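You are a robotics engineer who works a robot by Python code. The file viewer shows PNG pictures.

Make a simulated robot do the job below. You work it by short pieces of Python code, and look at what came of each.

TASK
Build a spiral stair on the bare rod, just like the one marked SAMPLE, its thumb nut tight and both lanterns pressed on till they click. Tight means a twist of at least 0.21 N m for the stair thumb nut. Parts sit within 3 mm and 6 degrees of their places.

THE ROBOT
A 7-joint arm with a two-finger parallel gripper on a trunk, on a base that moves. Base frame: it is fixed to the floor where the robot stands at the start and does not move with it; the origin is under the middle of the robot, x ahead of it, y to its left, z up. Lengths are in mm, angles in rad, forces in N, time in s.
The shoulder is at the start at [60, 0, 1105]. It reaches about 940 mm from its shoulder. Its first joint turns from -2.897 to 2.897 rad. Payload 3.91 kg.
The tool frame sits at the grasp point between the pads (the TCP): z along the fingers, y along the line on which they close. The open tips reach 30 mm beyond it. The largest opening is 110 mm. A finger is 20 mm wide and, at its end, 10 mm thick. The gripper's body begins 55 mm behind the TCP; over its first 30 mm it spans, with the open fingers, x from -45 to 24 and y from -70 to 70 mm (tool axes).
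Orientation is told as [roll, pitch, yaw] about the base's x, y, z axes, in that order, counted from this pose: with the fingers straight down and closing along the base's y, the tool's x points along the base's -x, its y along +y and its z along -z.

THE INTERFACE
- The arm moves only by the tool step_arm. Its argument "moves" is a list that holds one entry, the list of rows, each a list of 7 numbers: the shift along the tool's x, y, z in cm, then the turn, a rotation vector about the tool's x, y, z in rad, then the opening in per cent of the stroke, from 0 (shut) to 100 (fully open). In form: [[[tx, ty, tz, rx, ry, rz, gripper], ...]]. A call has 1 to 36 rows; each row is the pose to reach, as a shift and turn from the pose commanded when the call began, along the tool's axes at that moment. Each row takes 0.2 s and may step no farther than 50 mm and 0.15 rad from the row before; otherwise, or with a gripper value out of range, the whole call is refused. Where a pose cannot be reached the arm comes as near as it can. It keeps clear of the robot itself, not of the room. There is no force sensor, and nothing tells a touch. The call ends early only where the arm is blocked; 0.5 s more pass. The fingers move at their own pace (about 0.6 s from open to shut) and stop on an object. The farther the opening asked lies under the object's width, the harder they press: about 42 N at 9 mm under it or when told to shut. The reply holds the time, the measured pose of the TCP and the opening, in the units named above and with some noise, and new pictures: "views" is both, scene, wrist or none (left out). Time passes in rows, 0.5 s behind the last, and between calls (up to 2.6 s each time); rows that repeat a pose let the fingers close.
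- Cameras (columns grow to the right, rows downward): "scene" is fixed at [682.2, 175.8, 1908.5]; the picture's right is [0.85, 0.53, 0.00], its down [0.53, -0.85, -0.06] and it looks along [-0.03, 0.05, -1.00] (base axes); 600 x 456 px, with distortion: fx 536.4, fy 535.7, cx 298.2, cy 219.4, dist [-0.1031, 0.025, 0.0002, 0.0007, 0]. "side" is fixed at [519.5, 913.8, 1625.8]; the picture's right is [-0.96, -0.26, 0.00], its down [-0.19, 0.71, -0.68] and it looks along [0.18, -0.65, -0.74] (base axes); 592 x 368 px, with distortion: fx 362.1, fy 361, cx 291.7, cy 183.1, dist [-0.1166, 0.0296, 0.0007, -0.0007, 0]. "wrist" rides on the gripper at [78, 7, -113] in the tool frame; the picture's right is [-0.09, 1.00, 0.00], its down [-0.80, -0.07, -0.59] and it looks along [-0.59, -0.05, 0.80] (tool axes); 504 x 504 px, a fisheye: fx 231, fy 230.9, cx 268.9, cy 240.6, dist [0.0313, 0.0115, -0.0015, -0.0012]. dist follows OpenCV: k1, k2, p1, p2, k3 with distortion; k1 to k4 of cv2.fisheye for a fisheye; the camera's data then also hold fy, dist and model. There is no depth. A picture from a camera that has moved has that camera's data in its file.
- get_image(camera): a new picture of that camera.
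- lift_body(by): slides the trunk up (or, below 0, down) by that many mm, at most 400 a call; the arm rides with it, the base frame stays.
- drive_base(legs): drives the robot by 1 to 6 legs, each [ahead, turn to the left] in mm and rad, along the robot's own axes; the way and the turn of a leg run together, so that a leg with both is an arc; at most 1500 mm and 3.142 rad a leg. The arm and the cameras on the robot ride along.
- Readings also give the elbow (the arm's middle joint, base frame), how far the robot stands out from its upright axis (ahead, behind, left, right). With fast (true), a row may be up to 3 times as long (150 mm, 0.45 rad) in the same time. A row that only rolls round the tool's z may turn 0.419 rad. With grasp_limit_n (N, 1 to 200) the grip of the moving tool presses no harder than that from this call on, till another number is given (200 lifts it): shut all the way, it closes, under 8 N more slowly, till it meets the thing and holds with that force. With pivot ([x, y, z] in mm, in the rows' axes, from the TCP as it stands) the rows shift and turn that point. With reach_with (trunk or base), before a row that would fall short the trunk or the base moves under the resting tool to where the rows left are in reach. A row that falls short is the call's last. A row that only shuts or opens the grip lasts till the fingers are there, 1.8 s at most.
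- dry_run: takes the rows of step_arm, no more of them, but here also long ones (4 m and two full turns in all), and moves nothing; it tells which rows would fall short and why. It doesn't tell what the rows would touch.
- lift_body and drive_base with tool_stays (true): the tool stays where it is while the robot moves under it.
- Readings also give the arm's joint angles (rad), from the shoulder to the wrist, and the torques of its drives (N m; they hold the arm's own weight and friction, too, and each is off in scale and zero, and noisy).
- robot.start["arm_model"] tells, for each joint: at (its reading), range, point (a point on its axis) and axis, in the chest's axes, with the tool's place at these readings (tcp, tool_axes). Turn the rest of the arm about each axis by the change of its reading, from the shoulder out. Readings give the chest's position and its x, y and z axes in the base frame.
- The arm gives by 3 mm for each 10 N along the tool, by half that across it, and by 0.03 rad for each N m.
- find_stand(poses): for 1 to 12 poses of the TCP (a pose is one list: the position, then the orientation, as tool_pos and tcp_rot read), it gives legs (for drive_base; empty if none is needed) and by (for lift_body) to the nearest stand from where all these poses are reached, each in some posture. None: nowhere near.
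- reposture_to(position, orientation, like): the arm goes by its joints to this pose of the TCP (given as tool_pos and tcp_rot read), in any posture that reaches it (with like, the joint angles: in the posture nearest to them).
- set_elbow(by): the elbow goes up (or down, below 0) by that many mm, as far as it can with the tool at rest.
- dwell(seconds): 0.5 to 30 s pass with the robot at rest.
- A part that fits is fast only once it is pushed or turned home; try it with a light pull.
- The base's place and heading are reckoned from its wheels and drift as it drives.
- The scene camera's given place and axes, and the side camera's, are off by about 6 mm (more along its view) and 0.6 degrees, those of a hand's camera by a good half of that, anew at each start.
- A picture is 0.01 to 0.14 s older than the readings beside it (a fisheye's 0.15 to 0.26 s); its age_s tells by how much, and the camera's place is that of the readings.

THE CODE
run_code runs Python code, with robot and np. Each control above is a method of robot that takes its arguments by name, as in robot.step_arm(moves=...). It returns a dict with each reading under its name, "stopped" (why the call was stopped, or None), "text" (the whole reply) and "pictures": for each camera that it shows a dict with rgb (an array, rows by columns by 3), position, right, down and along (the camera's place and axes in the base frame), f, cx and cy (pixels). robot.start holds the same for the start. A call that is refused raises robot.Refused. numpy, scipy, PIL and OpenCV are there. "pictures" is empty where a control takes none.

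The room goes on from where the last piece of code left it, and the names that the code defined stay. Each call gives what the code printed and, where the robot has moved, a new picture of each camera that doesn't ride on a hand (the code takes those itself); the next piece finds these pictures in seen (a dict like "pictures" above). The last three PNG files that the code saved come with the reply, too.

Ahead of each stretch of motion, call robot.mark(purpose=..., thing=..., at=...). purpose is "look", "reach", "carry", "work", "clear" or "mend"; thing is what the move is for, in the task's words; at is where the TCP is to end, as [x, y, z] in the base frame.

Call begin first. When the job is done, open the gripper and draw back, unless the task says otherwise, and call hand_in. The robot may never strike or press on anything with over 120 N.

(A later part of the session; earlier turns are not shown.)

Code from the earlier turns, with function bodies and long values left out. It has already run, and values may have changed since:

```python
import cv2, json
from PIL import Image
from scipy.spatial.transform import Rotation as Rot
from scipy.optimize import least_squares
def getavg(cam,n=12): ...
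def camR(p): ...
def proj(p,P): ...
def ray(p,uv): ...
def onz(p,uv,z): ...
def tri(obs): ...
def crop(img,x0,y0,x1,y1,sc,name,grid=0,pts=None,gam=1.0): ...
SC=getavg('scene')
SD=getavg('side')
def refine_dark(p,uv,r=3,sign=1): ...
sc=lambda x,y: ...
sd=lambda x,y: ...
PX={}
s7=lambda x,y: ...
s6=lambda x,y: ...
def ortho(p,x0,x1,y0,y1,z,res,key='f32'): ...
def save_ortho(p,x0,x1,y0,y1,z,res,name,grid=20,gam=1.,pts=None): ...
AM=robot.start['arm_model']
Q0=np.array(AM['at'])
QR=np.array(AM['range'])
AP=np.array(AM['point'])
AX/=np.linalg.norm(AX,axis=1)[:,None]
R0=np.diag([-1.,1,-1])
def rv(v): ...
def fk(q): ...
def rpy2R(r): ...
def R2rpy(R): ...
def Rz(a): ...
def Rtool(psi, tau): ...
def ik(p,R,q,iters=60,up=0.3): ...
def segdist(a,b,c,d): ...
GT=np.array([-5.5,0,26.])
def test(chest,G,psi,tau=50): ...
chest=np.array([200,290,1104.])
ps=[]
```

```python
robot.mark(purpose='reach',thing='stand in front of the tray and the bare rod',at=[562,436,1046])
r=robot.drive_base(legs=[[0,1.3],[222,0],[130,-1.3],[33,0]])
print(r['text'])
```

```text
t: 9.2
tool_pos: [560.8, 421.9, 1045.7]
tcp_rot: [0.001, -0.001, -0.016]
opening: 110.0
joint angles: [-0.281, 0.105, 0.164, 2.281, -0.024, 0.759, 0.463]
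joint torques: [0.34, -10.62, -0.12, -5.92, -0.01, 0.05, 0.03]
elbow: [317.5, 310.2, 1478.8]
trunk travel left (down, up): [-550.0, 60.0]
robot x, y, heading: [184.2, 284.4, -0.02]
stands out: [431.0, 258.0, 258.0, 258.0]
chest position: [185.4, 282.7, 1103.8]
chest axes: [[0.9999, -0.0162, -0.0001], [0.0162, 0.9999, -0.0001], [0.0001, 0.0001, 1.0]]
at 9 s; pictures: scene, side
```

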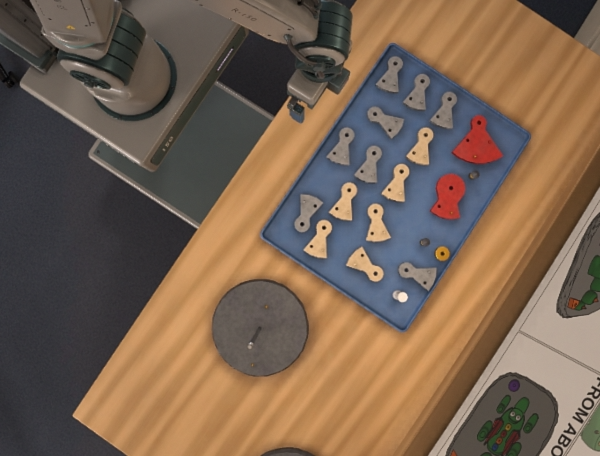

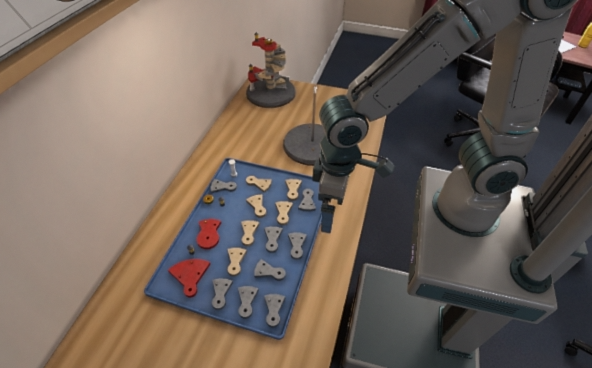

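```python
SC1=getavg('scene',8);SD1=getavg('side',8);W1=getavg('wrist',8)
st1=r
Rt=rpy2R(r['tcp_rot']);pt=np.array(r['tool_pos'])
pts=np.array([[0,55,0],[0,-55,0],[10,65,30],[-10,65,30],[24,70,-55],[-45,70,-55],[24,70,-85],[-45,70,-85],[78,7,-113],[0,0,-205],[0,0,-135]],float)
crop(SD1['f32'],300,85,410,245,7,'a.png',10,proj(SD1,pt+pts@Rt.T),gam=.7)
crop(SC1['f32'],260,0,380,135,7,'b.png',10,proj(SC1,pt+pts@Rt.T),gam=.7)
pp=[list(tri([(SC,v[0]),(SD,v[2])])[0]) for v in PX.values()]
crop(W1['f32'],60,100,460,330,3,'c.png',20,proj(W1,np.r_[pt+pts[:6]@Rt.T,pp]),gam=.8)
print({a:b for a,b in W1.items() if a not in('rgb','f32')})
print(Rt.T@(W1['position']-pt),camR(W1)@Rt)
```

```text
{'position': array([ 482.4,  428.8, 1159.1]), 'right': array([ 0.104 ,  0.9946, -0.0017]), 'down': array([ 0.7998, -0.0827,  0.5945]), 'along': array([ 0.5911, -0.0632, -0.8042]), 'f': 231.0, 'cx': 268.9, 'cy': 240.6, 'fy': 230.9, 'dist': array([ 0.0313,  0.0115, -0.0015, -0.0012]), 'model': 'fisheye', 'age_s': 0.248, 'sd': np.float32(4.243153)}
[  78.38692107    5.75824594 -113.47274214] [[-0.08807202  0.99613434  0.00278421]
 [-0.80161487 -0.06929943 -0.59376828]
 [-0.591231   -0.05453948  0.8047375 ]]
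at 9 s; pictures: a.png, b.png, c.png
```

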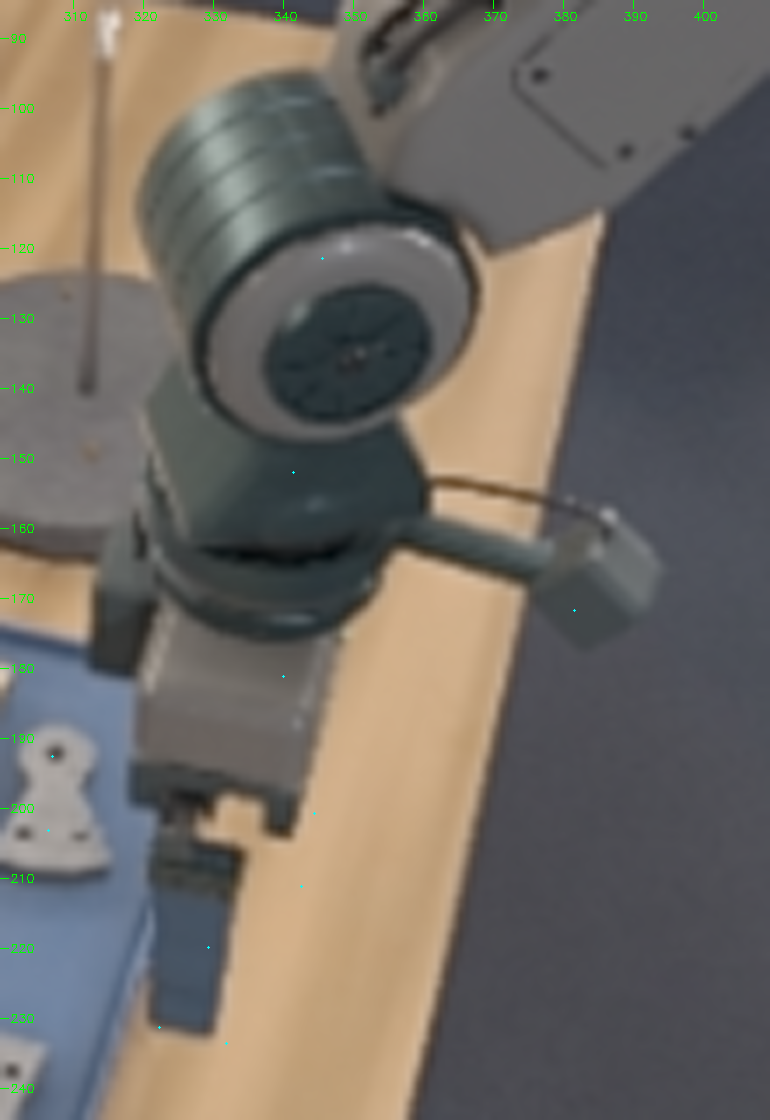

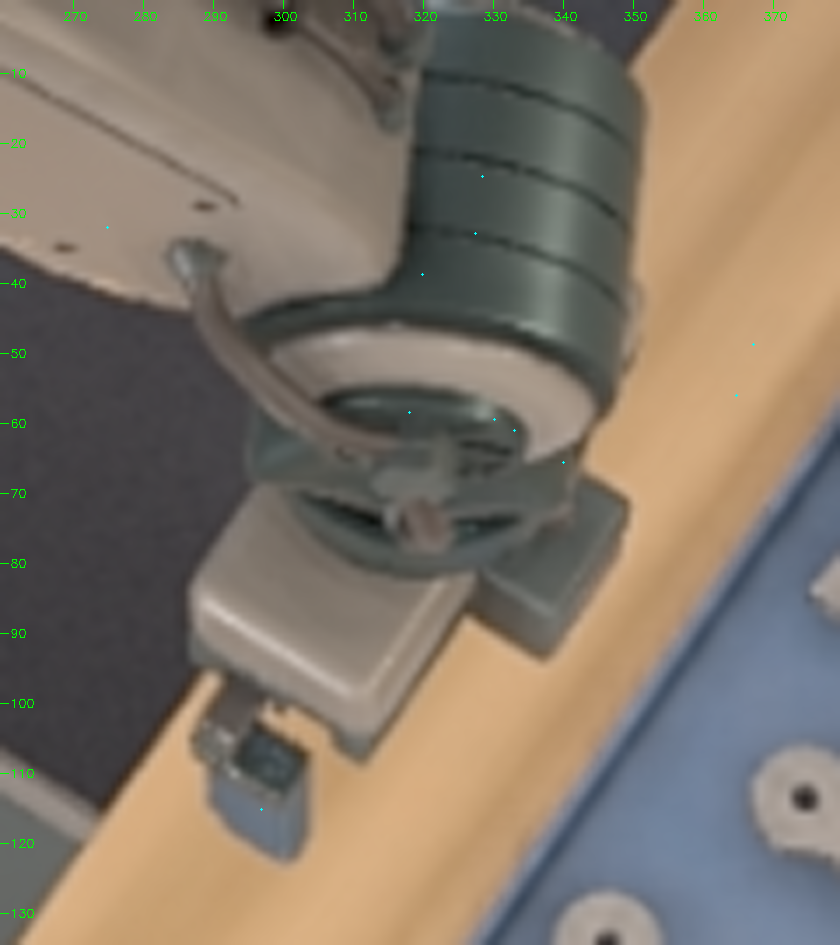

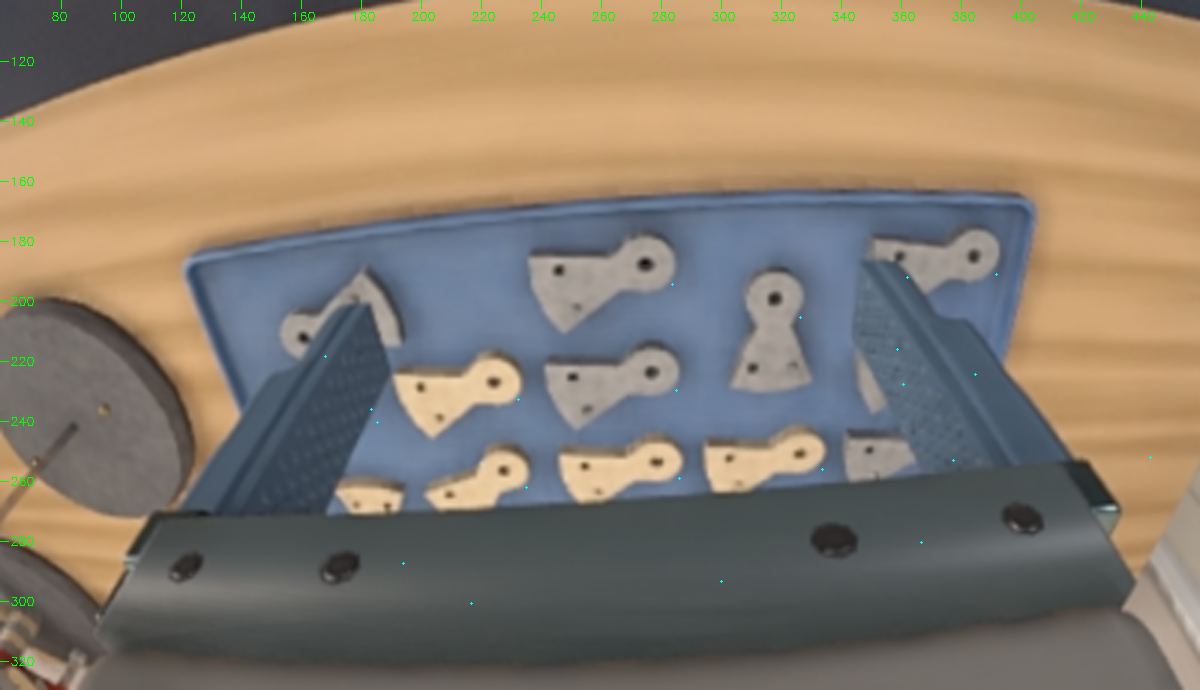

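```python
class S: pass
st=S(); st.p=np.array([560.4,422.0,1045.5]); st.R=Rz(np.degrees(-0.0162))@R0; st.g=100.; st.log=[]; st.last=r
def slerp(Ra,Rb,t): return Ra@rv(t*Rot.from_matrix(Ra.T@Rb).as_rotvec())
def lerp(a,b,t): return (a[0]+(b[0]-a[0])*t,slerp(a[1],b[1],t),a[2]+(b[2]-a[2])*t)
def ang(Ra,Rb): return np.linalg.norm(Rot.from_matrix(Ra.T@Rb).as_rotvec())
def W(p,R=None,g=None,v=46,b=0.45,w=0.14): return dict(p=np.array(p,float),R=R,g=g,v=v,b=b,w=w)
def plan(wps,start=None,ease=True):
    a=start or (st.p,st.R,st.g); P=[a]
    for w in wps: P.append((w['p'],P[-1][1] if w['R'] is None else w['R'],P[-1][2] if w['g'] is None else w['g']))
    n=len(wps); D=[P[0]];V=[]
    Ls=[max(np.linalg.norm(P[i+1][0]-P[i][0]),1e-6) for i in range(n)]
    def fr(i,j):  # fraction of segment j blended at corner i
        b=wps[i-1]['b']; return b if b<1 else min(.45,b/Ls[j])
    for i in range(n):
        t0=0 if i==0 else fr(i,i); t1=1 if i==n-1 else 1-fr(i+1,i)
        for t in np.linspace(t0,t1,31)[1:]: D.append(lerp(P[i],P[i+1],t));V.append((wps[i]['v'],wps[i]['w']))
        if i<n-1 and t1<1:
            A=lerp(P[i],P[i+1],t1);C=lerp(P[i+1],P[i+2],fr(i+1,i+1))
            for t in np.linspace(0,1,31)[1:]:
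                D.append(lerp(lerp(A,P[i+1],t),lerp(P[i+1],C,t),t));V.append((1/((1-t)/wps[i]['v']+t/wps[i+1]['v']),min(wps[i]['w'],wps[i+1]['w'])))
    ds=np.array([max(np.linalg.norm(D[i+1][0]-D[i][0])/V[i][0],ang(D[i][1],D[i+1][1])/V[i][1],1e-6) for i in range(len(V))]); s=np.r_[0,np.cumsum(ds)]
    if ease:
        N=max(int(np.ceil(s[-1]+0.9)),1); inc=np.ones(N)
        if N>2: inc[0]=.6;inc[-1]=.5
    else: N=max(int(np.ceil(s[-1]-1e-3)),1); inc=np.ones(N)
    ss=np.cumsum(inc)/inc.sum()*s[-1]; out=[]
    for x in ss:
        i=min(np.searchsorted(s,x,side='right')-1,len(ds)-1); out.append(lerp(D[i],D[i+1],min(1,(x-s[i])/ds[i])))
    out[-1]=P[-1]
    return out
def torows(poses):
    return [[float(x) for x in np.r_[st.R.T@(p-st.p)/10,Rot.from_matrix(st.R.T@R).as_rotvec(),np.clip(g,0,100)]] for p,R,g in poses]
def dry(poses):
    if len(poses)>36: poses=[poses[int(round(i))] for i in np.linspace(0,len(poses)-1,36)]
    return robot.dry_run(moves=[torows(poses)])['text']
def run(poses,verbose=True,**kw):
    nch=int(np.ceil(len(poses)/36)); ch=int(np.ceil(len(poses)/nch))
    for i in range(0,len(poses),ch):
        c=poses[i:i+ch]; r=robot.step_arm(moves=[torows(c)],**kw); st.last=r
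        st.p,st.R,st.g=c[-1]
        dp=np.array(r['tool_pos'])-st.p; dr=Rot.from_matrix(rpy2R(r['tcp_rot'])@st.R.T).as_rotvec()
        st.log.append((st.p.copy(),st.R.copy(),st.g,{k:v for k,v in r.items() if k!='pictures'}))
        if verbose: print('t',r['t'],'rows',len(c),'pos',r['tool_pos'],'err',dp.round(1),dr.round(3),'open',r['opening'],'\n  q',r['joint angles'],'elb',r['elbow'],'tq',r['joint torques'],'chest',r['chest position'])
        if r['stopped'] or np.linalg.norm(dp)>15:
            print('STOPPED',r['text']); raise RuntimeError('stopped')
    return r
def Rund(psi,tau): # camera beneath
    return Rtool(psi+180,-tau)
print(Rund(0,0).round(2),Rund(0,65).round(2))
pA=plan([W([600,60,1110],Rund(-12,12))])
pB=plan([W([660,-130,1125],Rund(-10,45)),W([778,-226,1023],Rund(-6,65))],start=pA[-1])
print(len(pA),len(pB));print(dry(pA+pB))
```

```text
[[-1.  0.  0.]
 [ 0.  1.  0.]
 [ 0.  0. -1.]] [[-0.42  0.    0.91]
 [ 0.    1.   -0.  ]
 [-0.91  0.   -0.42]]
9 9
every row is in reach
at 9 s; pictures: scene, side
```

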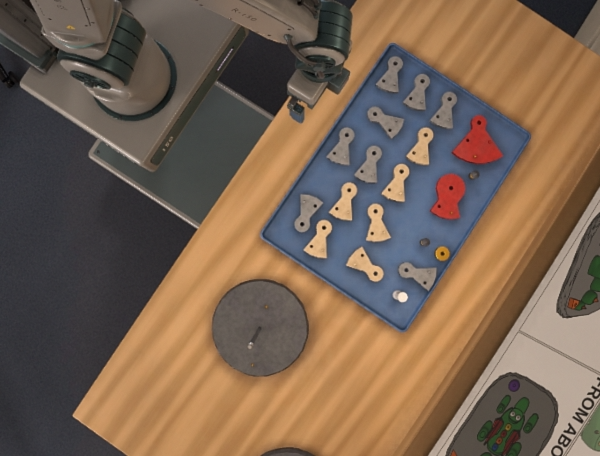

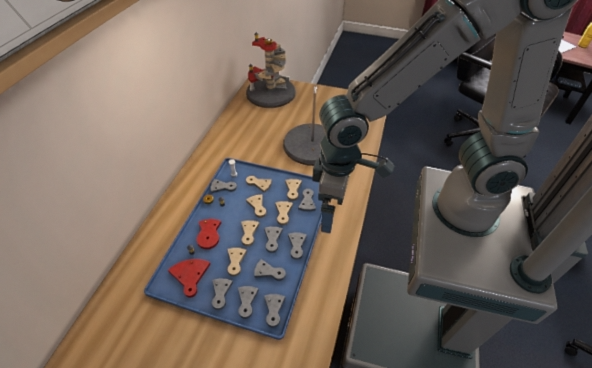

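```python
VIEWS={}
def look(name,n=6):
    w=getavg('wrist',n); w['cmd']=(st.p.copy(),st.R.copy(),st.g); w['rd']={k:v for k,v in st.last.items() if k!='pictures'}; VIEWS[name]=w; return w
W1['cmd']=(st.p.copy(),st.R.copy(),100); W1['rd']={k:v for k,v in st1.items() if k!='pictures'}; VIEWS['w1']=W1
robot.mark(purpose='look',thing='the stair marked SAMPLE',at=[778,-226,1023])
run(plan([W([595,50,1110],Rund(-12,20))]))
w2=look('w2')
run(plan([W([660,-130,1125],Rund(-10,45)),W([778,-226,1023],Rund(-6,65))]))
w3=look('w3',10)
crop(w2['f32'],100,60,420,300,4,'a.png',20)
crop(w3['f32'],130,10,410,290,4,'b.png',20,gam=.8)
```

```text
t 11.7 rows 10 pos [596.0, 48.3, 1109.3] err [ 1.  -1.7 -0.7] [-0.002  0.003 -0.002] open 110.0 
  q [0.244, 0.045, -0.408, 2.173, 0.286, 0.63, -0.661] elb [291.9, 252.8, 1484.1] tq [-0.17, -9.8, -0.58, -6.66, 0.06, -0.39, 0.08] chest [185.3, 282.7, 1103.8]
t 14.6 rows 9 pos [778.4, -224.9, 1020.9] err [ 0.4  1.1 -2.1] [-0.    -0.001 -0.004] open 110.0 
  q [0.88, 0.88, -0.087, 1.442, 1.763, 0.798, -2.206] elb [442.3, 31.3, 1318.7] tq [0.15, -25.88, -0.04, -6.6, 0.66, 0.57, 0.1] chest [185.4, 282.4, 1103.8]
at 15 s; pictures: scene, side, a.png, b.png
```

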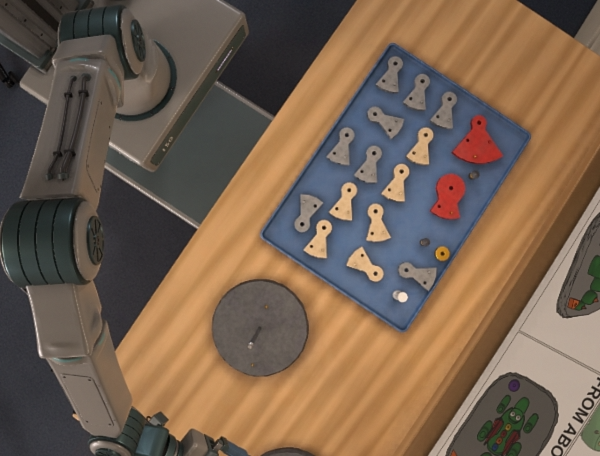

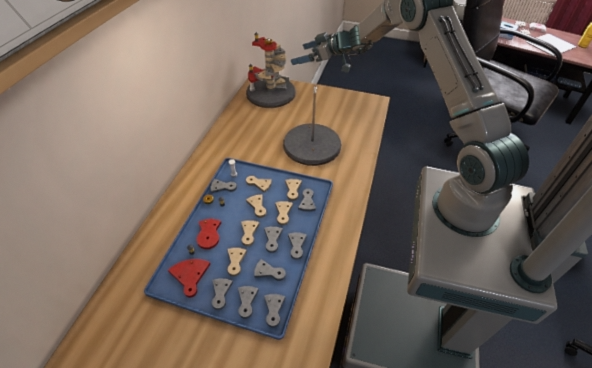

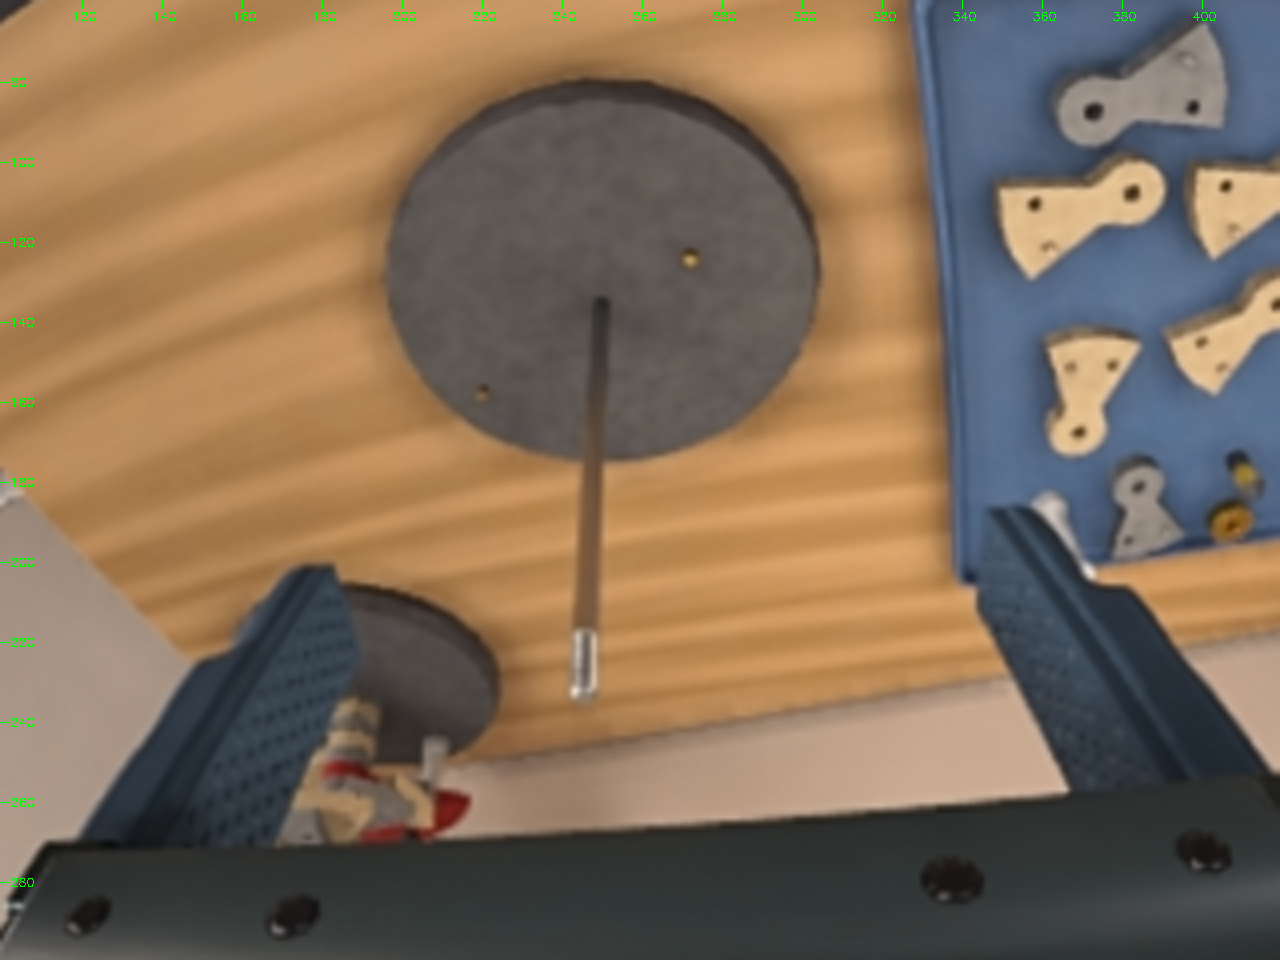

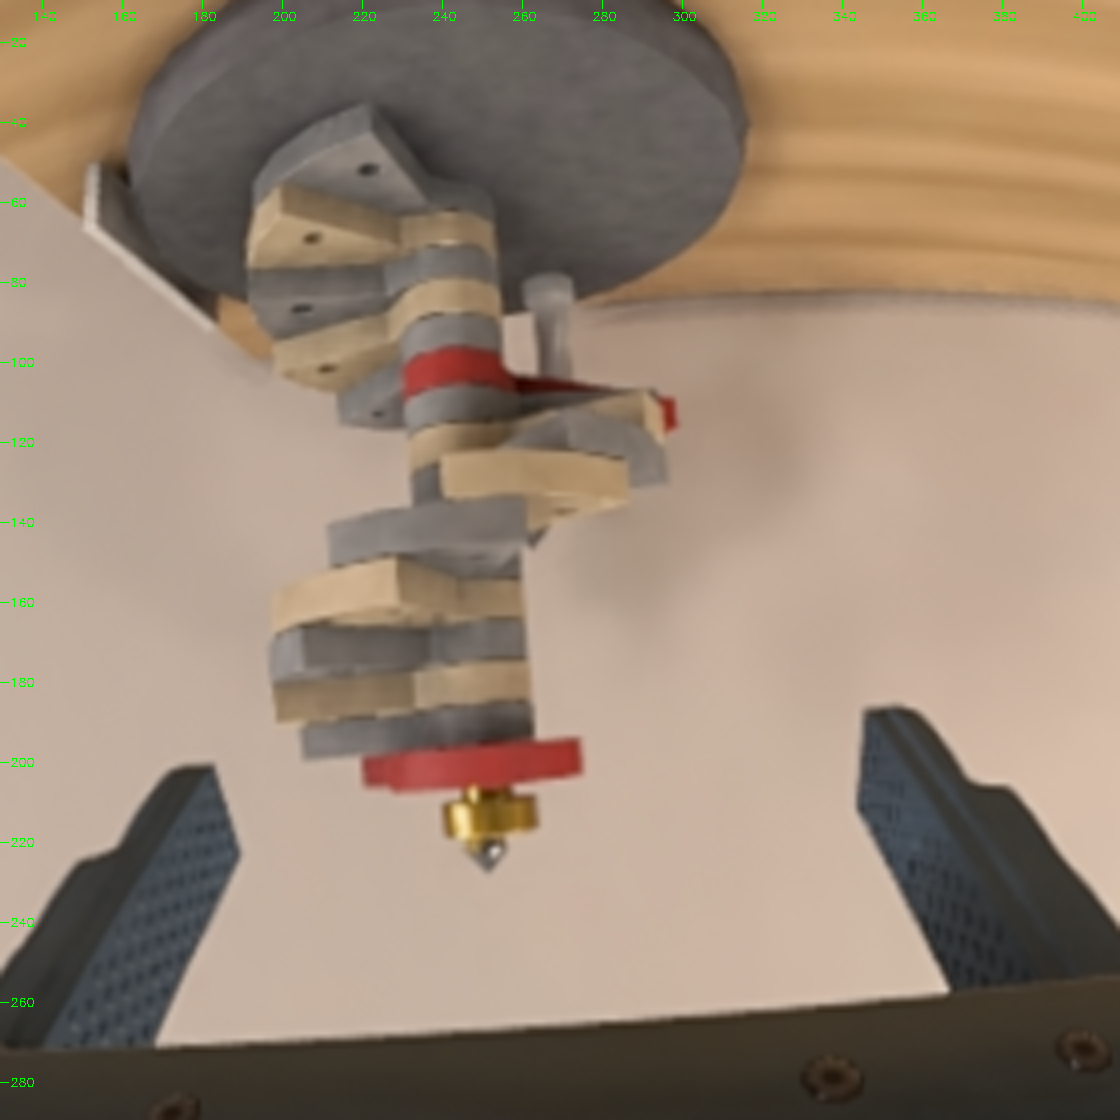

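```python
def virt(p,target,half,res,up=(0,0,1),gam=1.):
    o=p['position'];a=np.array(target,float)-o;d=np.linalg.norm(a);a/=d
    rgt=np.cross(a,up);rgt/=np.linalg.norm(rgt);dn=np.cross(a,rgt)
    xs=np.arange(-half[0],half[0],res);ys=np.arange(-half[1],half[1],res);X,Y=np.meshgrid(xs,ys)
    P=np.array(target)+X.ravel()[:,None]*rgt+Y.ravel()[:,None]*dn
    uv=proj(p,P).astype(np.float32); im=cv2.remap(p['f32'],uv[:,0].reshape(X.shape),uv[:,1].reshape(X.shape),cv2.INTER_CUBIC)
    return (255*(np.clip(im,0,255)/255)**gam).astype(np.uint8)
Image.fromarray(virt(w3,[915,-250,940],(125,135),.25,gam=.8)).save('a.png')
crop(w2['f32'],340,55,470,215,8,'b.png',10)
crop(w2['f32'],220,110,290,245,8,'c.png',10)
for k,w in VIEWS.items():
    p,R,g=w['cmd']; print(k,(R.T@(w['position']-p)).round(2),(camR(w)@R).round(4).ravel())
    R=rpy2R(w['rd']['tcp_rot']);p=np.array(w['rd']['tool_pos']); print(k,(R.T@(w['position']-p)).round(2),(camR(w)@R).round(4).ravel())
for i in range(3):
    x=robot.get_image(camera='wrist'); print(x['pictures']['wrist']['position'],x['pictures']['wrist']['right'],x['taken'],x['text'])
```

```text
w1 [  78.1     5.54 -113.6 ] [-0.0879  0.9962  0.0017 -0.801  -0.0697 -0.5945 -0.592  -0.0536  0.8042]
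w1 [  78.39    5.76 -113.47] [-0.0881  0.9961  0.0028 -0.8016 -0.0693 -0.5938 -0.5912 -0.0545  0.8047]
w2 [  75.87    7.07 -113.39] [-0.0893  0.996   0.0022 -0.8017 -0.0705 -0.5936 -0.5911 -0.0549  0.8047]
w2 [  77.12    8.12 -114.37] [-0.0888  0.996  -0.0012 -0.8005 -0.072  -0.595  -0.5928 -0.052   0.8036]
w3 [  80.04    7.62 -111.78] [-0.0907  0.9959  0.0038 -0.8005 -0.0707 -0.5951 -0.5923 -0.057   0.8037]
w3 [  78.21    5.9  -112.99] [-0.0889  0.9961  0.     -0.801  -0.0716 -0.5944 -0.592  -0.0528  0.8042]
[ 644.4 -204.3  997.7] [0.1457 0.9861 0.0806]  taken
[ 644.4 -204.3  997.7] [0.1457 0.9861 0.0806]  taken
[ 644.4 -204.3  997.7] [0.1457 0.9861 0.0806]  taken
at 15 s; pictures: a.png, b.png, c.png
```

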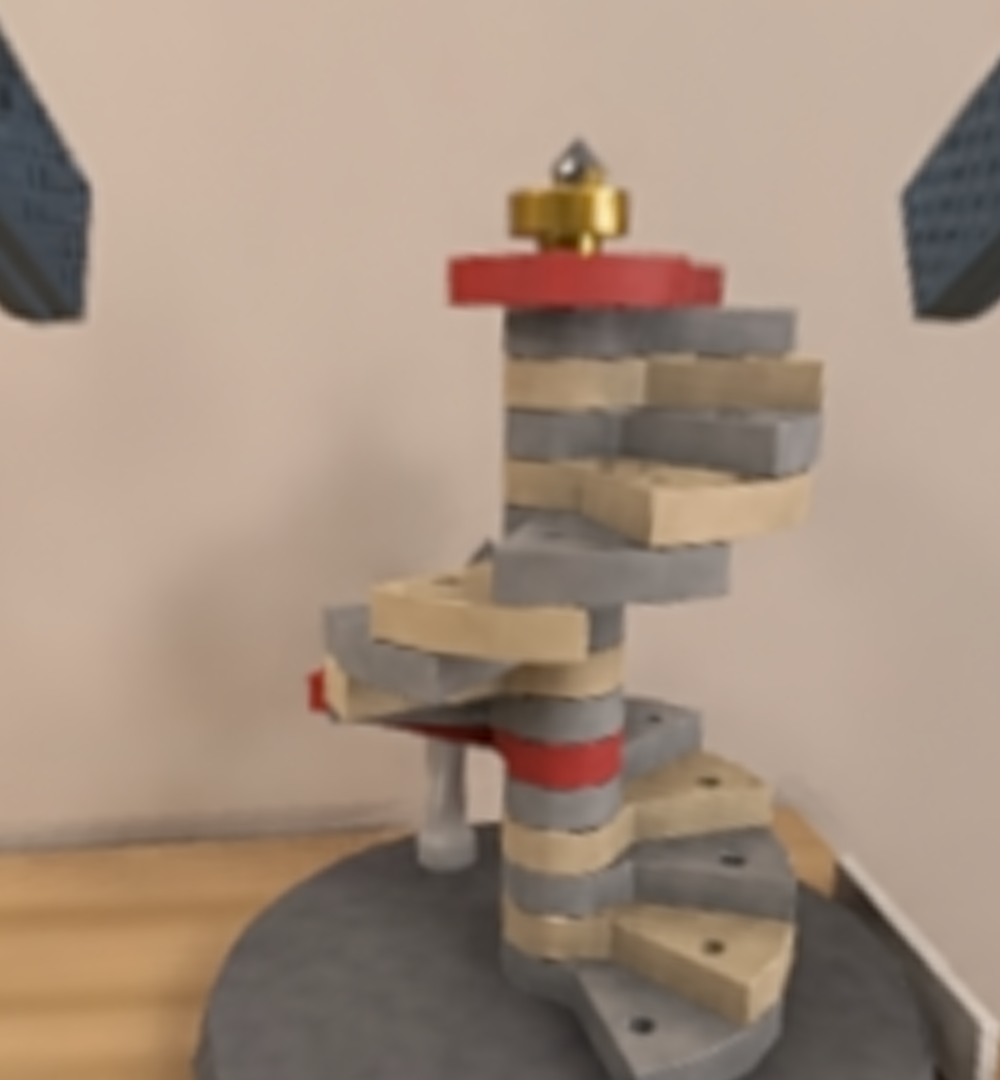

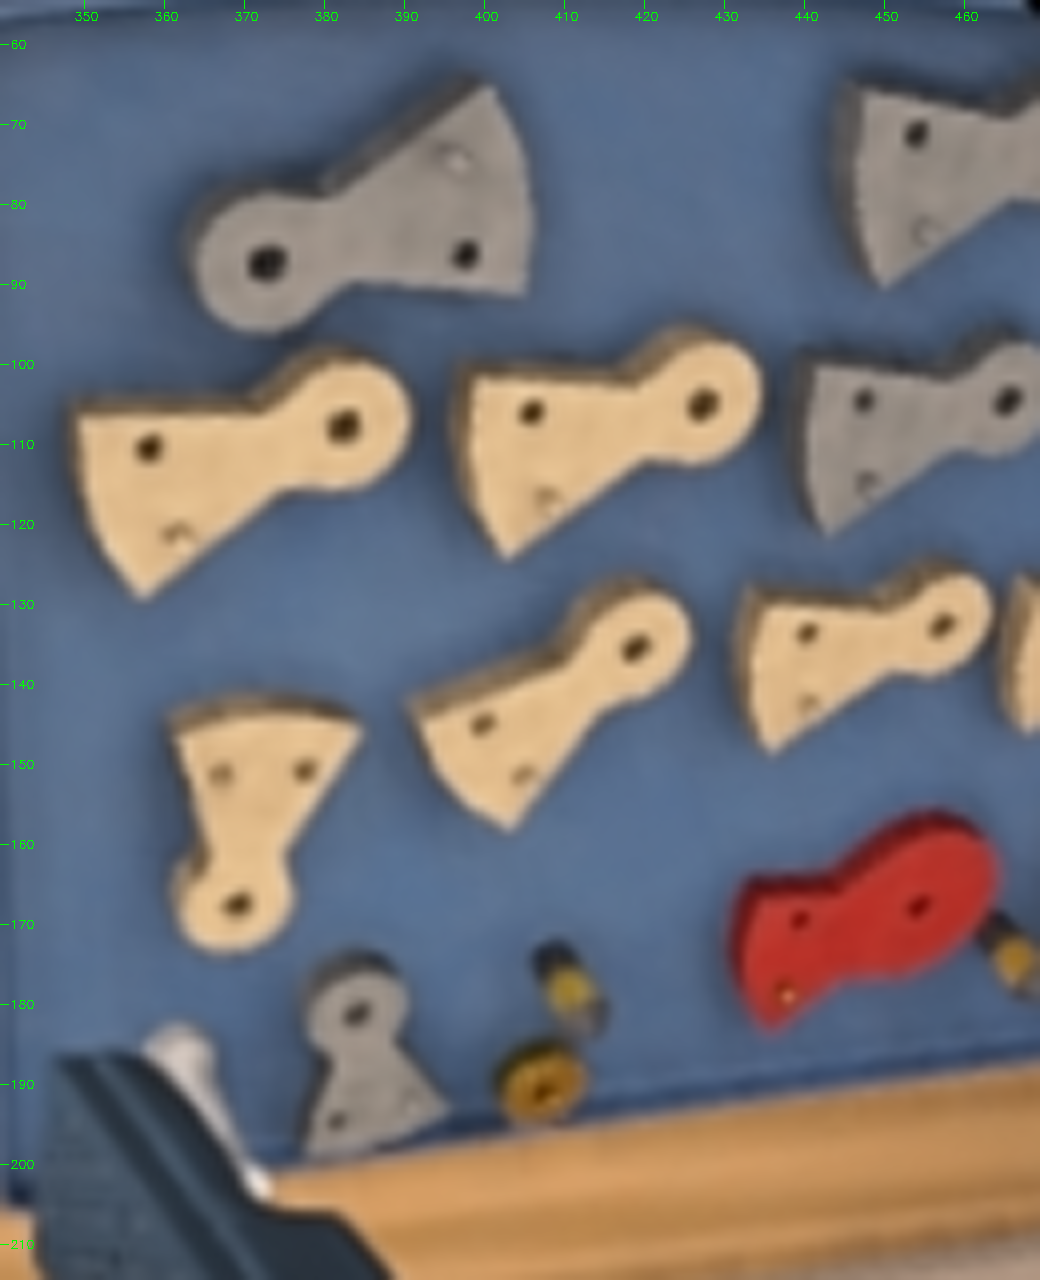

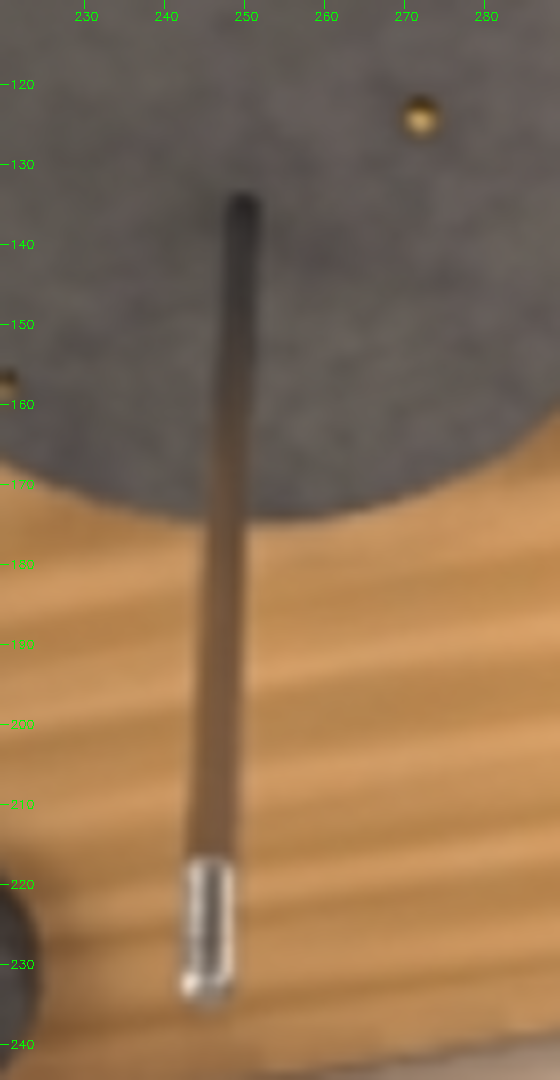

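```python
P3={}
for k,v in PX.items():
    P3[k+'c']=tri([(SC,v[0]),(SD,v[2])])[0];P3[k+'h']=tri([(SC,v[1]),(SD,v[3])])[0]
OBS=[]
for k,v in PX.items(): OBS+=[('SC',k+'c',v[0]),('SC',k+'h',v[1]),('SD',k+'c',v[2]),('SD',k+'h',v[3])]
c3=lambda x,y:(60+x/3-.5,100+y/3-.5)
for k,uv in {'G1c':(974,257),'G4c':(774,299),'G4h':(752,368),'G5c':(646,264),'G5h':(559,270),'G6c':(652,372),'G6h':(572,377),'T3c':(494,382),'T3h':(420,387),'T4c':(503,470),'T2c':(657,462),'T2h':(584,466),'T1c':(800,454),'T1h':(729,458),'G7c':(303,337)}.items():
    OBS.append(('w1',k,refine_dark(W1,c3(*uv),4 if k[-1]=='c' else 3)))
c8=lambda x,y:(340+x/8-.5,55+y/8-.5)
for k,uv in {'G7c':(267,263),'G7h':(465,255),'T5c':(344,426),'T5h':(149,448),'T3c':(703,405),'T3h':(532,412),'G5h':(916,134),'G6c':(1008,401),'G6h':(864,401),'T4c':(636,648),'T4h':(483,724),'T2c':(942,625),'T2h':(807,633),'T6c':(237,904),'T6h':(304,770),'G8c':(357,1014),'Rc':(919,906),'Rh':(800,919)}.items():
    OBS.append(('w2',k,refine_dark(w2,c8(*uv),4 if k in('G7c','T5c') else 3)))
P3['rodtop']=np.array([695.6,8.4,1044]);P3['rodbase']=np.array([695.6,11,837.5])
OBS+=[('SC','rodtop',np.array(s6(299,492))),('SD','rodtop',np.array(s7(599,468))),('w2','rodtop',np.array([245.1,232.5])),('SC','rodbase',np.array(s6(358,378))),('SD','rodbase',np.array(s7(577,845))),('w2','rodbase',np.array([249.4,135.3]))]
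def adj(p,x):
    q=dict(p);R=camR(p); q['position']=p['position']+R.T@x[:3]; R2=rv(x[3:6]).T@R
    q['right'],q['down'],q['along']=R2; return q
CAL=dict(SC=np.zeros(6),SD=np.zeros(6),w=np.zeros(6))
def bundle(OBS,P3,sp=0.3,sr=0.001,show=True):
    names=sorted({o[1] for o in OBS}); views=sorted({o[0] for o in OBS}-{'SC','SD'})
    x0=np.r_[CAL['SC'],CAL['SD'],CAL['w'],np.zeros(6*len(views)),np.concatenate([P3[n] for n in names])]
    off=18+6*len(views)
    grp={v:([names.index(o[1]) for o in OBS if o[0]==v],np.array([o[2] for o in OBS if o[0]==v])) for v in views+['SC','SD']}
    flat=[i for i,n in enumerate(names) if n[0] in 'GTLR' and n[-1] in 'ch']
    def cams(x):
        C={'SC':adj(SC,x[:6]),'SD':adj(SD,x[6:12])}
        for i,v in enumerate(views): C[v]=adj(adj(VIEWS[v],x[12:18]),x[18+6*i:24+6*i])
        return C
    def res(x):
        C=cams(x);X=x[off:].reshape(-1,3);r=[]
        for v,(ix,uv) in grp.items(): r.append((proj(C[v],X[ix])-uv).ravel()/.25)
        for j in (0,6): r+=[x[j:j+3]/12,x[j+3:j+6]/.015]
        r+=[x[12:15]/3,x[15:18]/.006]
        y=x[18:off].reshape(-1,6); r+=[(y[:,:3]/sp).ravel(),(y[:,3:]/sr).ravel()]
        r.append((X[flat,2]-X[flat,2].mean())/.15)
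        return np.concatenate(r)
    s=least_squares(res,x0,loss='soft_l1',f_scale=2,x_scale='jac'); x=s.x; C=cams(x);X=x[off:].reshape(-1,3)
    sd_=np.sqrt(np.diag(np.linalg.inv(s.jac.T@s.jac)))
    if show:
        for v,(ix,uv) in grp.items(): e=proj(C[v],X[ix])-uv; print(v,len(ix),'rms',np.sqrt((e**2).mean()).round(2),np.abs(e).max().round(2),names[ix[np.abs(e).max(1).argmax()]])
        print('SC',x[:6].round(4),'\nSD',x[6:12].round(4),'\nw',x[12:18].round(4),sd_[12:18].round(4)); print(x[18:off].reshape(-1,6).round(4)); print('z',X[flat,2].mean(),sd_[off:].reshape(-1,3)[flat[0]])
    return x,dict(zip(names,X))
x,PB=bundle(OBS,P3)
for k in PB:
    if k[-1]=='c' or k[0]=='r': print(k,PB[k].round(1),(np.linalg.norm(PB[k[:-1]+'h']-PB[k]).round(2) if k[-1]=='c' else ''))
```

```text
w1 15 rms 0.23 1.0 G7c
w2 20 rms 0.08 0.25 G7c
SC 34 rms 0.08 0.34 G7c
SD 34 rms 0.09 0.27 G8h
SC [-6.2434e+00 -1.2941e+00 -1.2647e+00 -6.0000e-03 -2.9000e-03  2.0000e-04] 
SD [ 1.03215e+01 -8.22790e+00  5.31580e+00 -6.60000e-03 -5.00000e-04
  7.00000e-04] 
w [ 0.7098  0.2803 -0.0865 -0.0052  0.0097 -0.0012] [2.7617e+00 2.3576e+00 2.5363e+00 2.5000e-03 2.9000e-03 2.4000e-03]
[[ 0.0205  0.0258 -0.0076  0.     -0.0003  0.001 ]
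 [-0.0135 -0.023   0.0068 -0.0001  0.0005 -0.0011]]
z 822.5224116195573 [2.73517546 3.40734183 3.18505988]
G1c [637.3 610.7 822.5] 45.53
G2c [704.8 608.4 822.5] 45.54
G3c [772.5 606.1 822.5] 45.72
G4c [657.2 494.9 822.5] 45.67
G5c [630.9 426.1 822.5] 45.76
G6c [698.5 423.7 822.5] 45.5
G7c [651.3 222.1 822.5] 45.25
G8c [879.4 254.8 822.5] 45.42
Lc [850.6 596.5 822.5] 45.52
Rc [870.4 447.  822.5] 45.43
T1c [769.3 513.8 822.5] 45.71
T2c [766.  421.5 822.5] 45.47
T3c [695.4 331.4 822.5] 45.6
T4c [763.4 323.2 822.5] 45.42
T5c [692.  239.2 822.5] 45.56
T6c [829.6 215.5 822.5] 45.22
rodbase [689.2  -1.2 827.5] 
rodtop [ 689.4   -1.5 1037.5]
at 15 s; pictures: none, as the robot has not moved
```

```python
CAL['SC']=x[:6];CAL['SD']=x[6:12];CAL['w']=x[12:18]
SCc=adj(SC,CAL['SC']);SDc=adj(SD,CAL['SD'])
def wc(w): return adj(w,CAL['w'])
ZT=822.5
def local(p,c,a,z,x0,x1,y0,y1,res):
    xs=np.arange(x0,x1,res);ys=np.arange(y1,y0,-res);X,Y=np.meshgrid(xs,ys)
    P=np.stack([X.ravel(),Y.ravel(),np.zeros(X.size)],1)@Rz(a).T+np.array([c[0],c[1],z])
    uv=proj(p,P).astype(np.float32); return cv2.remap(p['f32'],uv[:,0].reshape(X.shape),uv[:,1].reshape(X.shape),cv2.INTER_CUBIC)
PH={k:np.degrees(np.arctan2(*(PB[k+'h']-PB[k+'c'])[1::-1])) for k in PX}
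print({k:round(v,1) for k,v in PH.items()})
def gridim(im,x0,y1,res,step=10):
    im=np.clip(im,0,255).astype(np.uint8).copy();h,w=im.shape[:2]
    for x in np.arange(np.ceil(x0/step)*step,x0+w*res,step):
        for y in np.arange(np.floor(y1/step)*step,y1-h*res,-step):
            cv2.circle(im,(int(round((x-x0)/res)),int(round((y1-y)/res))),2 if x==0 and y==0 else 1,(0,255,0),-1)
    return im
a=np.mean([local(SCc,PB[k+'c'],PH[k],ZT,-25,75,-25,50,.125) for k in PX if k[0]=='T'],0)
b=local(wc(w2),PB['T5c'],PH['T5'],ZT,-25,75,-25,50,.125)
c=local(wc(w2),PB['G7c'],PH['G7'],ZT,-25,75,-25,50,.125)
d=local(wc(W1),PB['G5c'],PH['G5'],ZT,-25,75,-25,50,.125)
G=lambda im:gridim(im,-25,50,.125)
Image.fromarray(np.vstack([np.hstack([G(a),G(b)]),np.hstack([G(c),G(d)])])).save('a.png')
a=local(SCc,PB['Lc'],PH['L'],ZT,-35,95,-35,95,.2);b=local(SCc,PB['Rc'],PH['R'],ZT,-35,95,-35,95,.2)
Image.fromarray(np.hstack([gridim(a,-35,95,.2),gridim(b,-35,95,.2)])).save('b.png')
for n,obs in {'peg1':[(SCc,s6(398,251)),(SDc,s7(582,905)),(wc(w2),(272,124))],'peg2':[(SCc,s6(315,600)),(SDc,s7(556,746)),(wc(w2),(220.2,157.5))]}.items():
    X,e=tri(obs);d=X-PB['rodbase'];print(n,X.round(1),e,np.hypot(*d[:2]),np.degrees(np.arctan2(d[1],d[0])));PB[n]=X
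for n,obs in {'pillar':[(SCc,sc(611,1068)),(SDc,sd(551,71))],'nut':[(SCc,sc(770,894)),(SDc,sd(411,291)),(wc(w2),c8(543,1088))],'lant1':[(SCc,sc(703,849)),(SDc,sd(486,291))],'lant2':[(SCc,sc(901,577)),(SDc,sd(301,579))],'Lpin':[(SCc,sc(900,506)),(SDc,sd(309,676))],'Lpeg':[(SCc,sc(958,448)),(SDc,sd(238,760))],'Rpin':[(SCc,sc(806,732)),(SDc,sd(393,431))]}.items():
    X,e=tri(obs);print(n,X.round(1),e);PB[n]=X
```

```text
{'G1': np.float64(-91.6), 'G2': np.float64(-91.9), 'G3': np.float64(-92.1), 'G4': np.float64(-16.0), 'G5': np.float64(-91.7), 'G6': np.float64(-91.7), 'G7': np.float64(87.1), 'G8': np.float64(-2.7), 'T1': np.float64(-92.0), 'T2': np.float64(-91.9), 'T3': np.float64(-91.9), 'T4': np.float64(-66.9), 'T5': np.float64(-91.6), 'T6': np.float64(157.7), 'L': np.float64(-92.0), 'R': np.float64(-91.6)}
peg1 [677.6  42.8 830.8] [0.35, 0.23, 0.16] 45.479395089656094 104.7649524957387
peg2 [716.5 -70.9 828.2] [0.43, 0.51, 0.81] 74.81101779758116 -68.59999966936759
pillar [891.6 203.2 870.2] [0.1, 0.1]
nut [923.7 321.7 825. ] [0.83, 0.4, 0.48]
lant1 [880.9 321.9 839. ] [0.58, 0.58]
lant2 [895.1 493.5 840.4] [0.24, 0.24]
Lpin [878.3 529.1 826. ] [0.27, 0.27]
Lpeg [889.7 572.6 824.5] [0.38, 0.38]
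Rpin [896.3 402.3 827.1] [0.4, 0.4]
at 15 s; pictures: a.png, b.png
```

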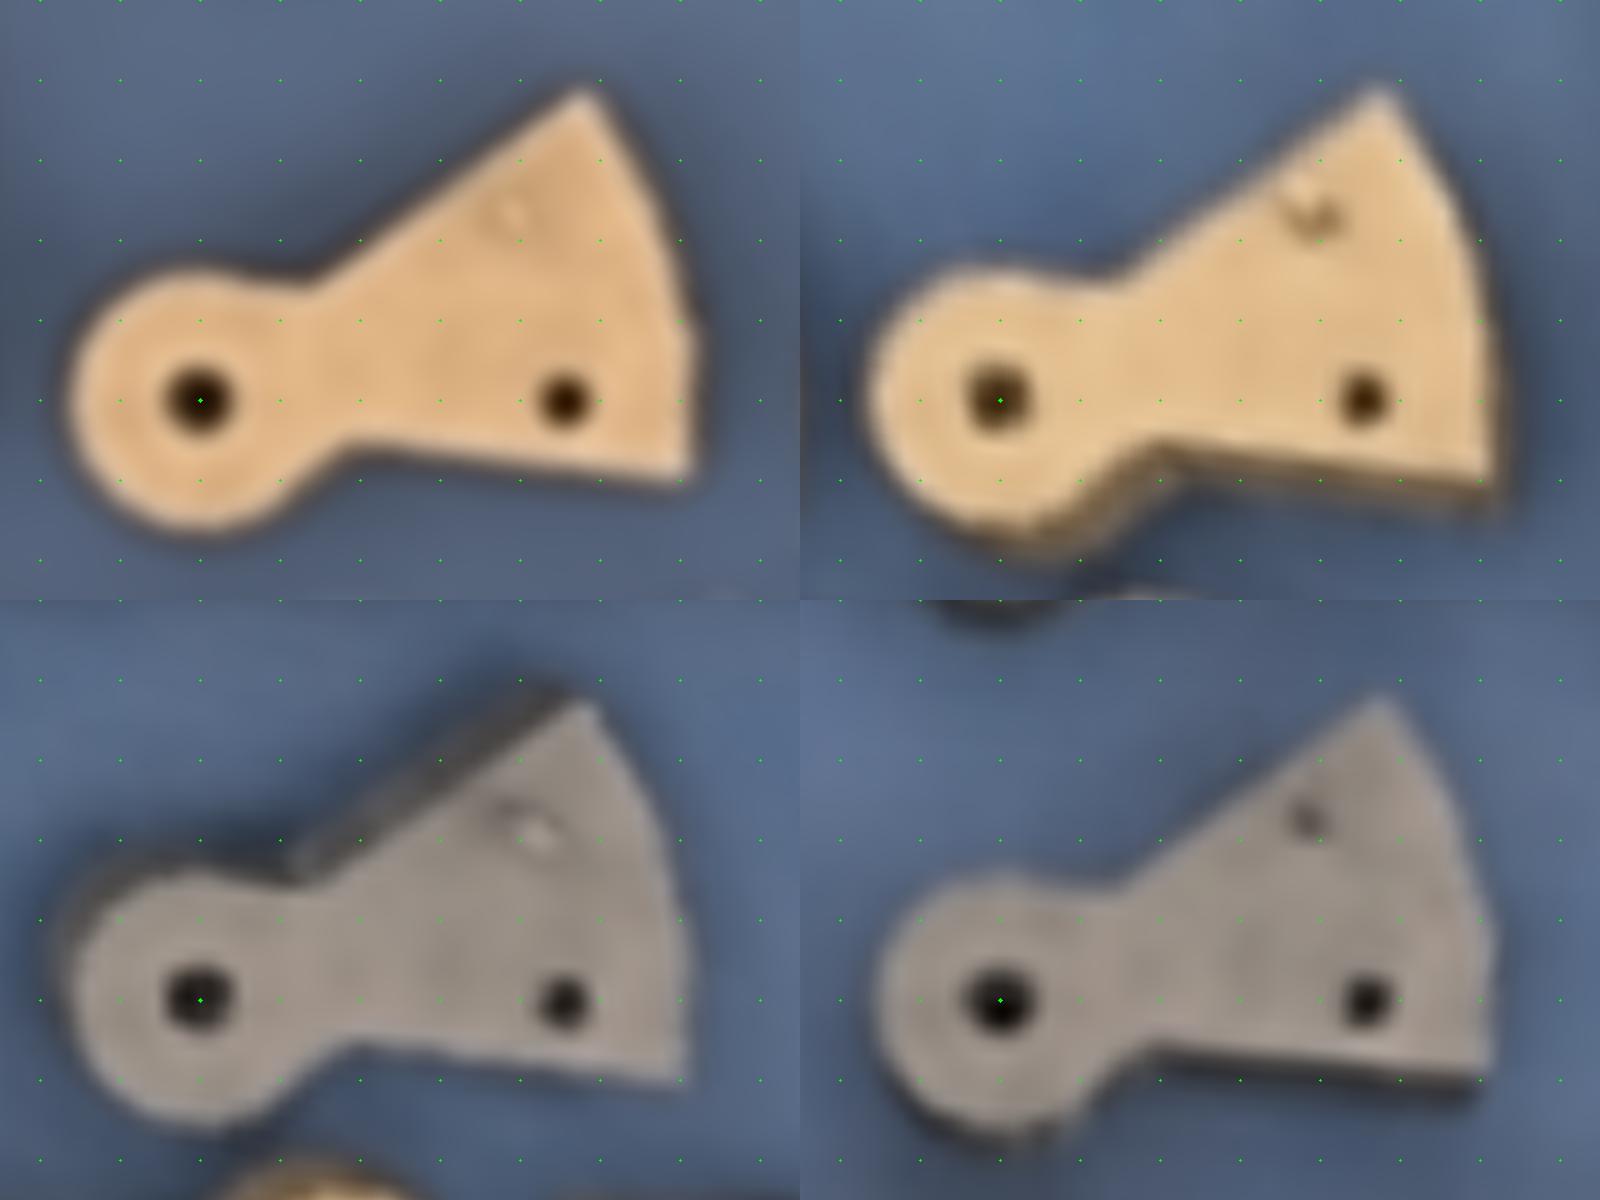

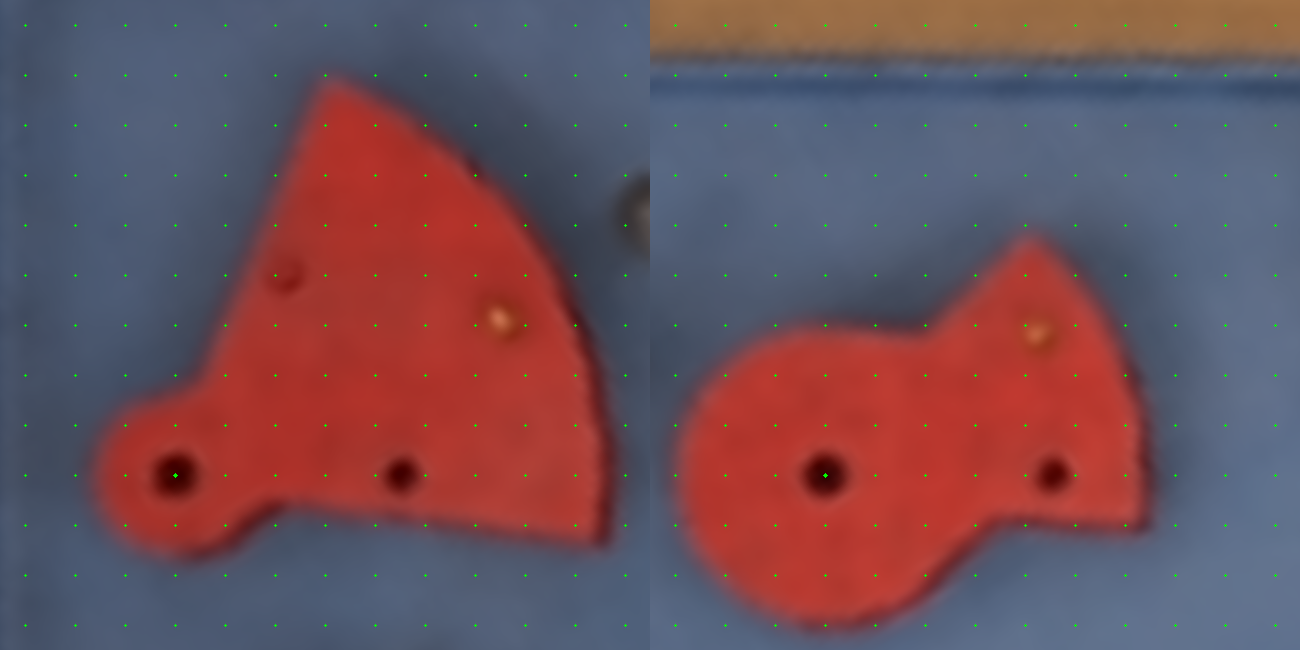

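```python
Rc0=np.array([[-0.0885,0.9961,0.0008],[-0.801,-0.0705,-0.5944],[-0.592,-0.0533,0.8042]]);U,_,Vt=np.linalg.svd(Rc0);Rc0=U@Vt
CAM0=dict(position=np.array([78,6.7,-113.3]),right=Rc0[0],down=Rc0[1],along=Rc0[2],**{k:w3[k] for k in('f','fy','cx','cy','dist','model')})
def camT(): return adj(CAM0,CAL['w'])
tips=np.array([[x_,y_,z_] for x_ in(-10,10) for y_ in(-65,-55,55,65) for z_ in (30,20,10,0,-10,-20)],float)
a=crop(w3['f32'],130,180,200,275,10,None,10,proj(camT(),tips),gam=.6);b=crop(w3['f32'],335,170,405,265,10,None,10,proj(camT(),tips),gam=.6)
Image.fromarray(np.hstack([a,b])).save('a.png')
print(proj(camT(),[[10,-55,30],[-10,-55,30],[10,55,30],[-10,55,30]]))
print(camT()['position'])
```

```text
[[188.64718185 202.21202325]
 [195.41593874 225.39535683]
 [343.7580874  190.13660988]
 [341.471446   214.71368222]]
[  77.76388958    7.39182928 -113.53554831]
at 15 s; pictures: a.png
```

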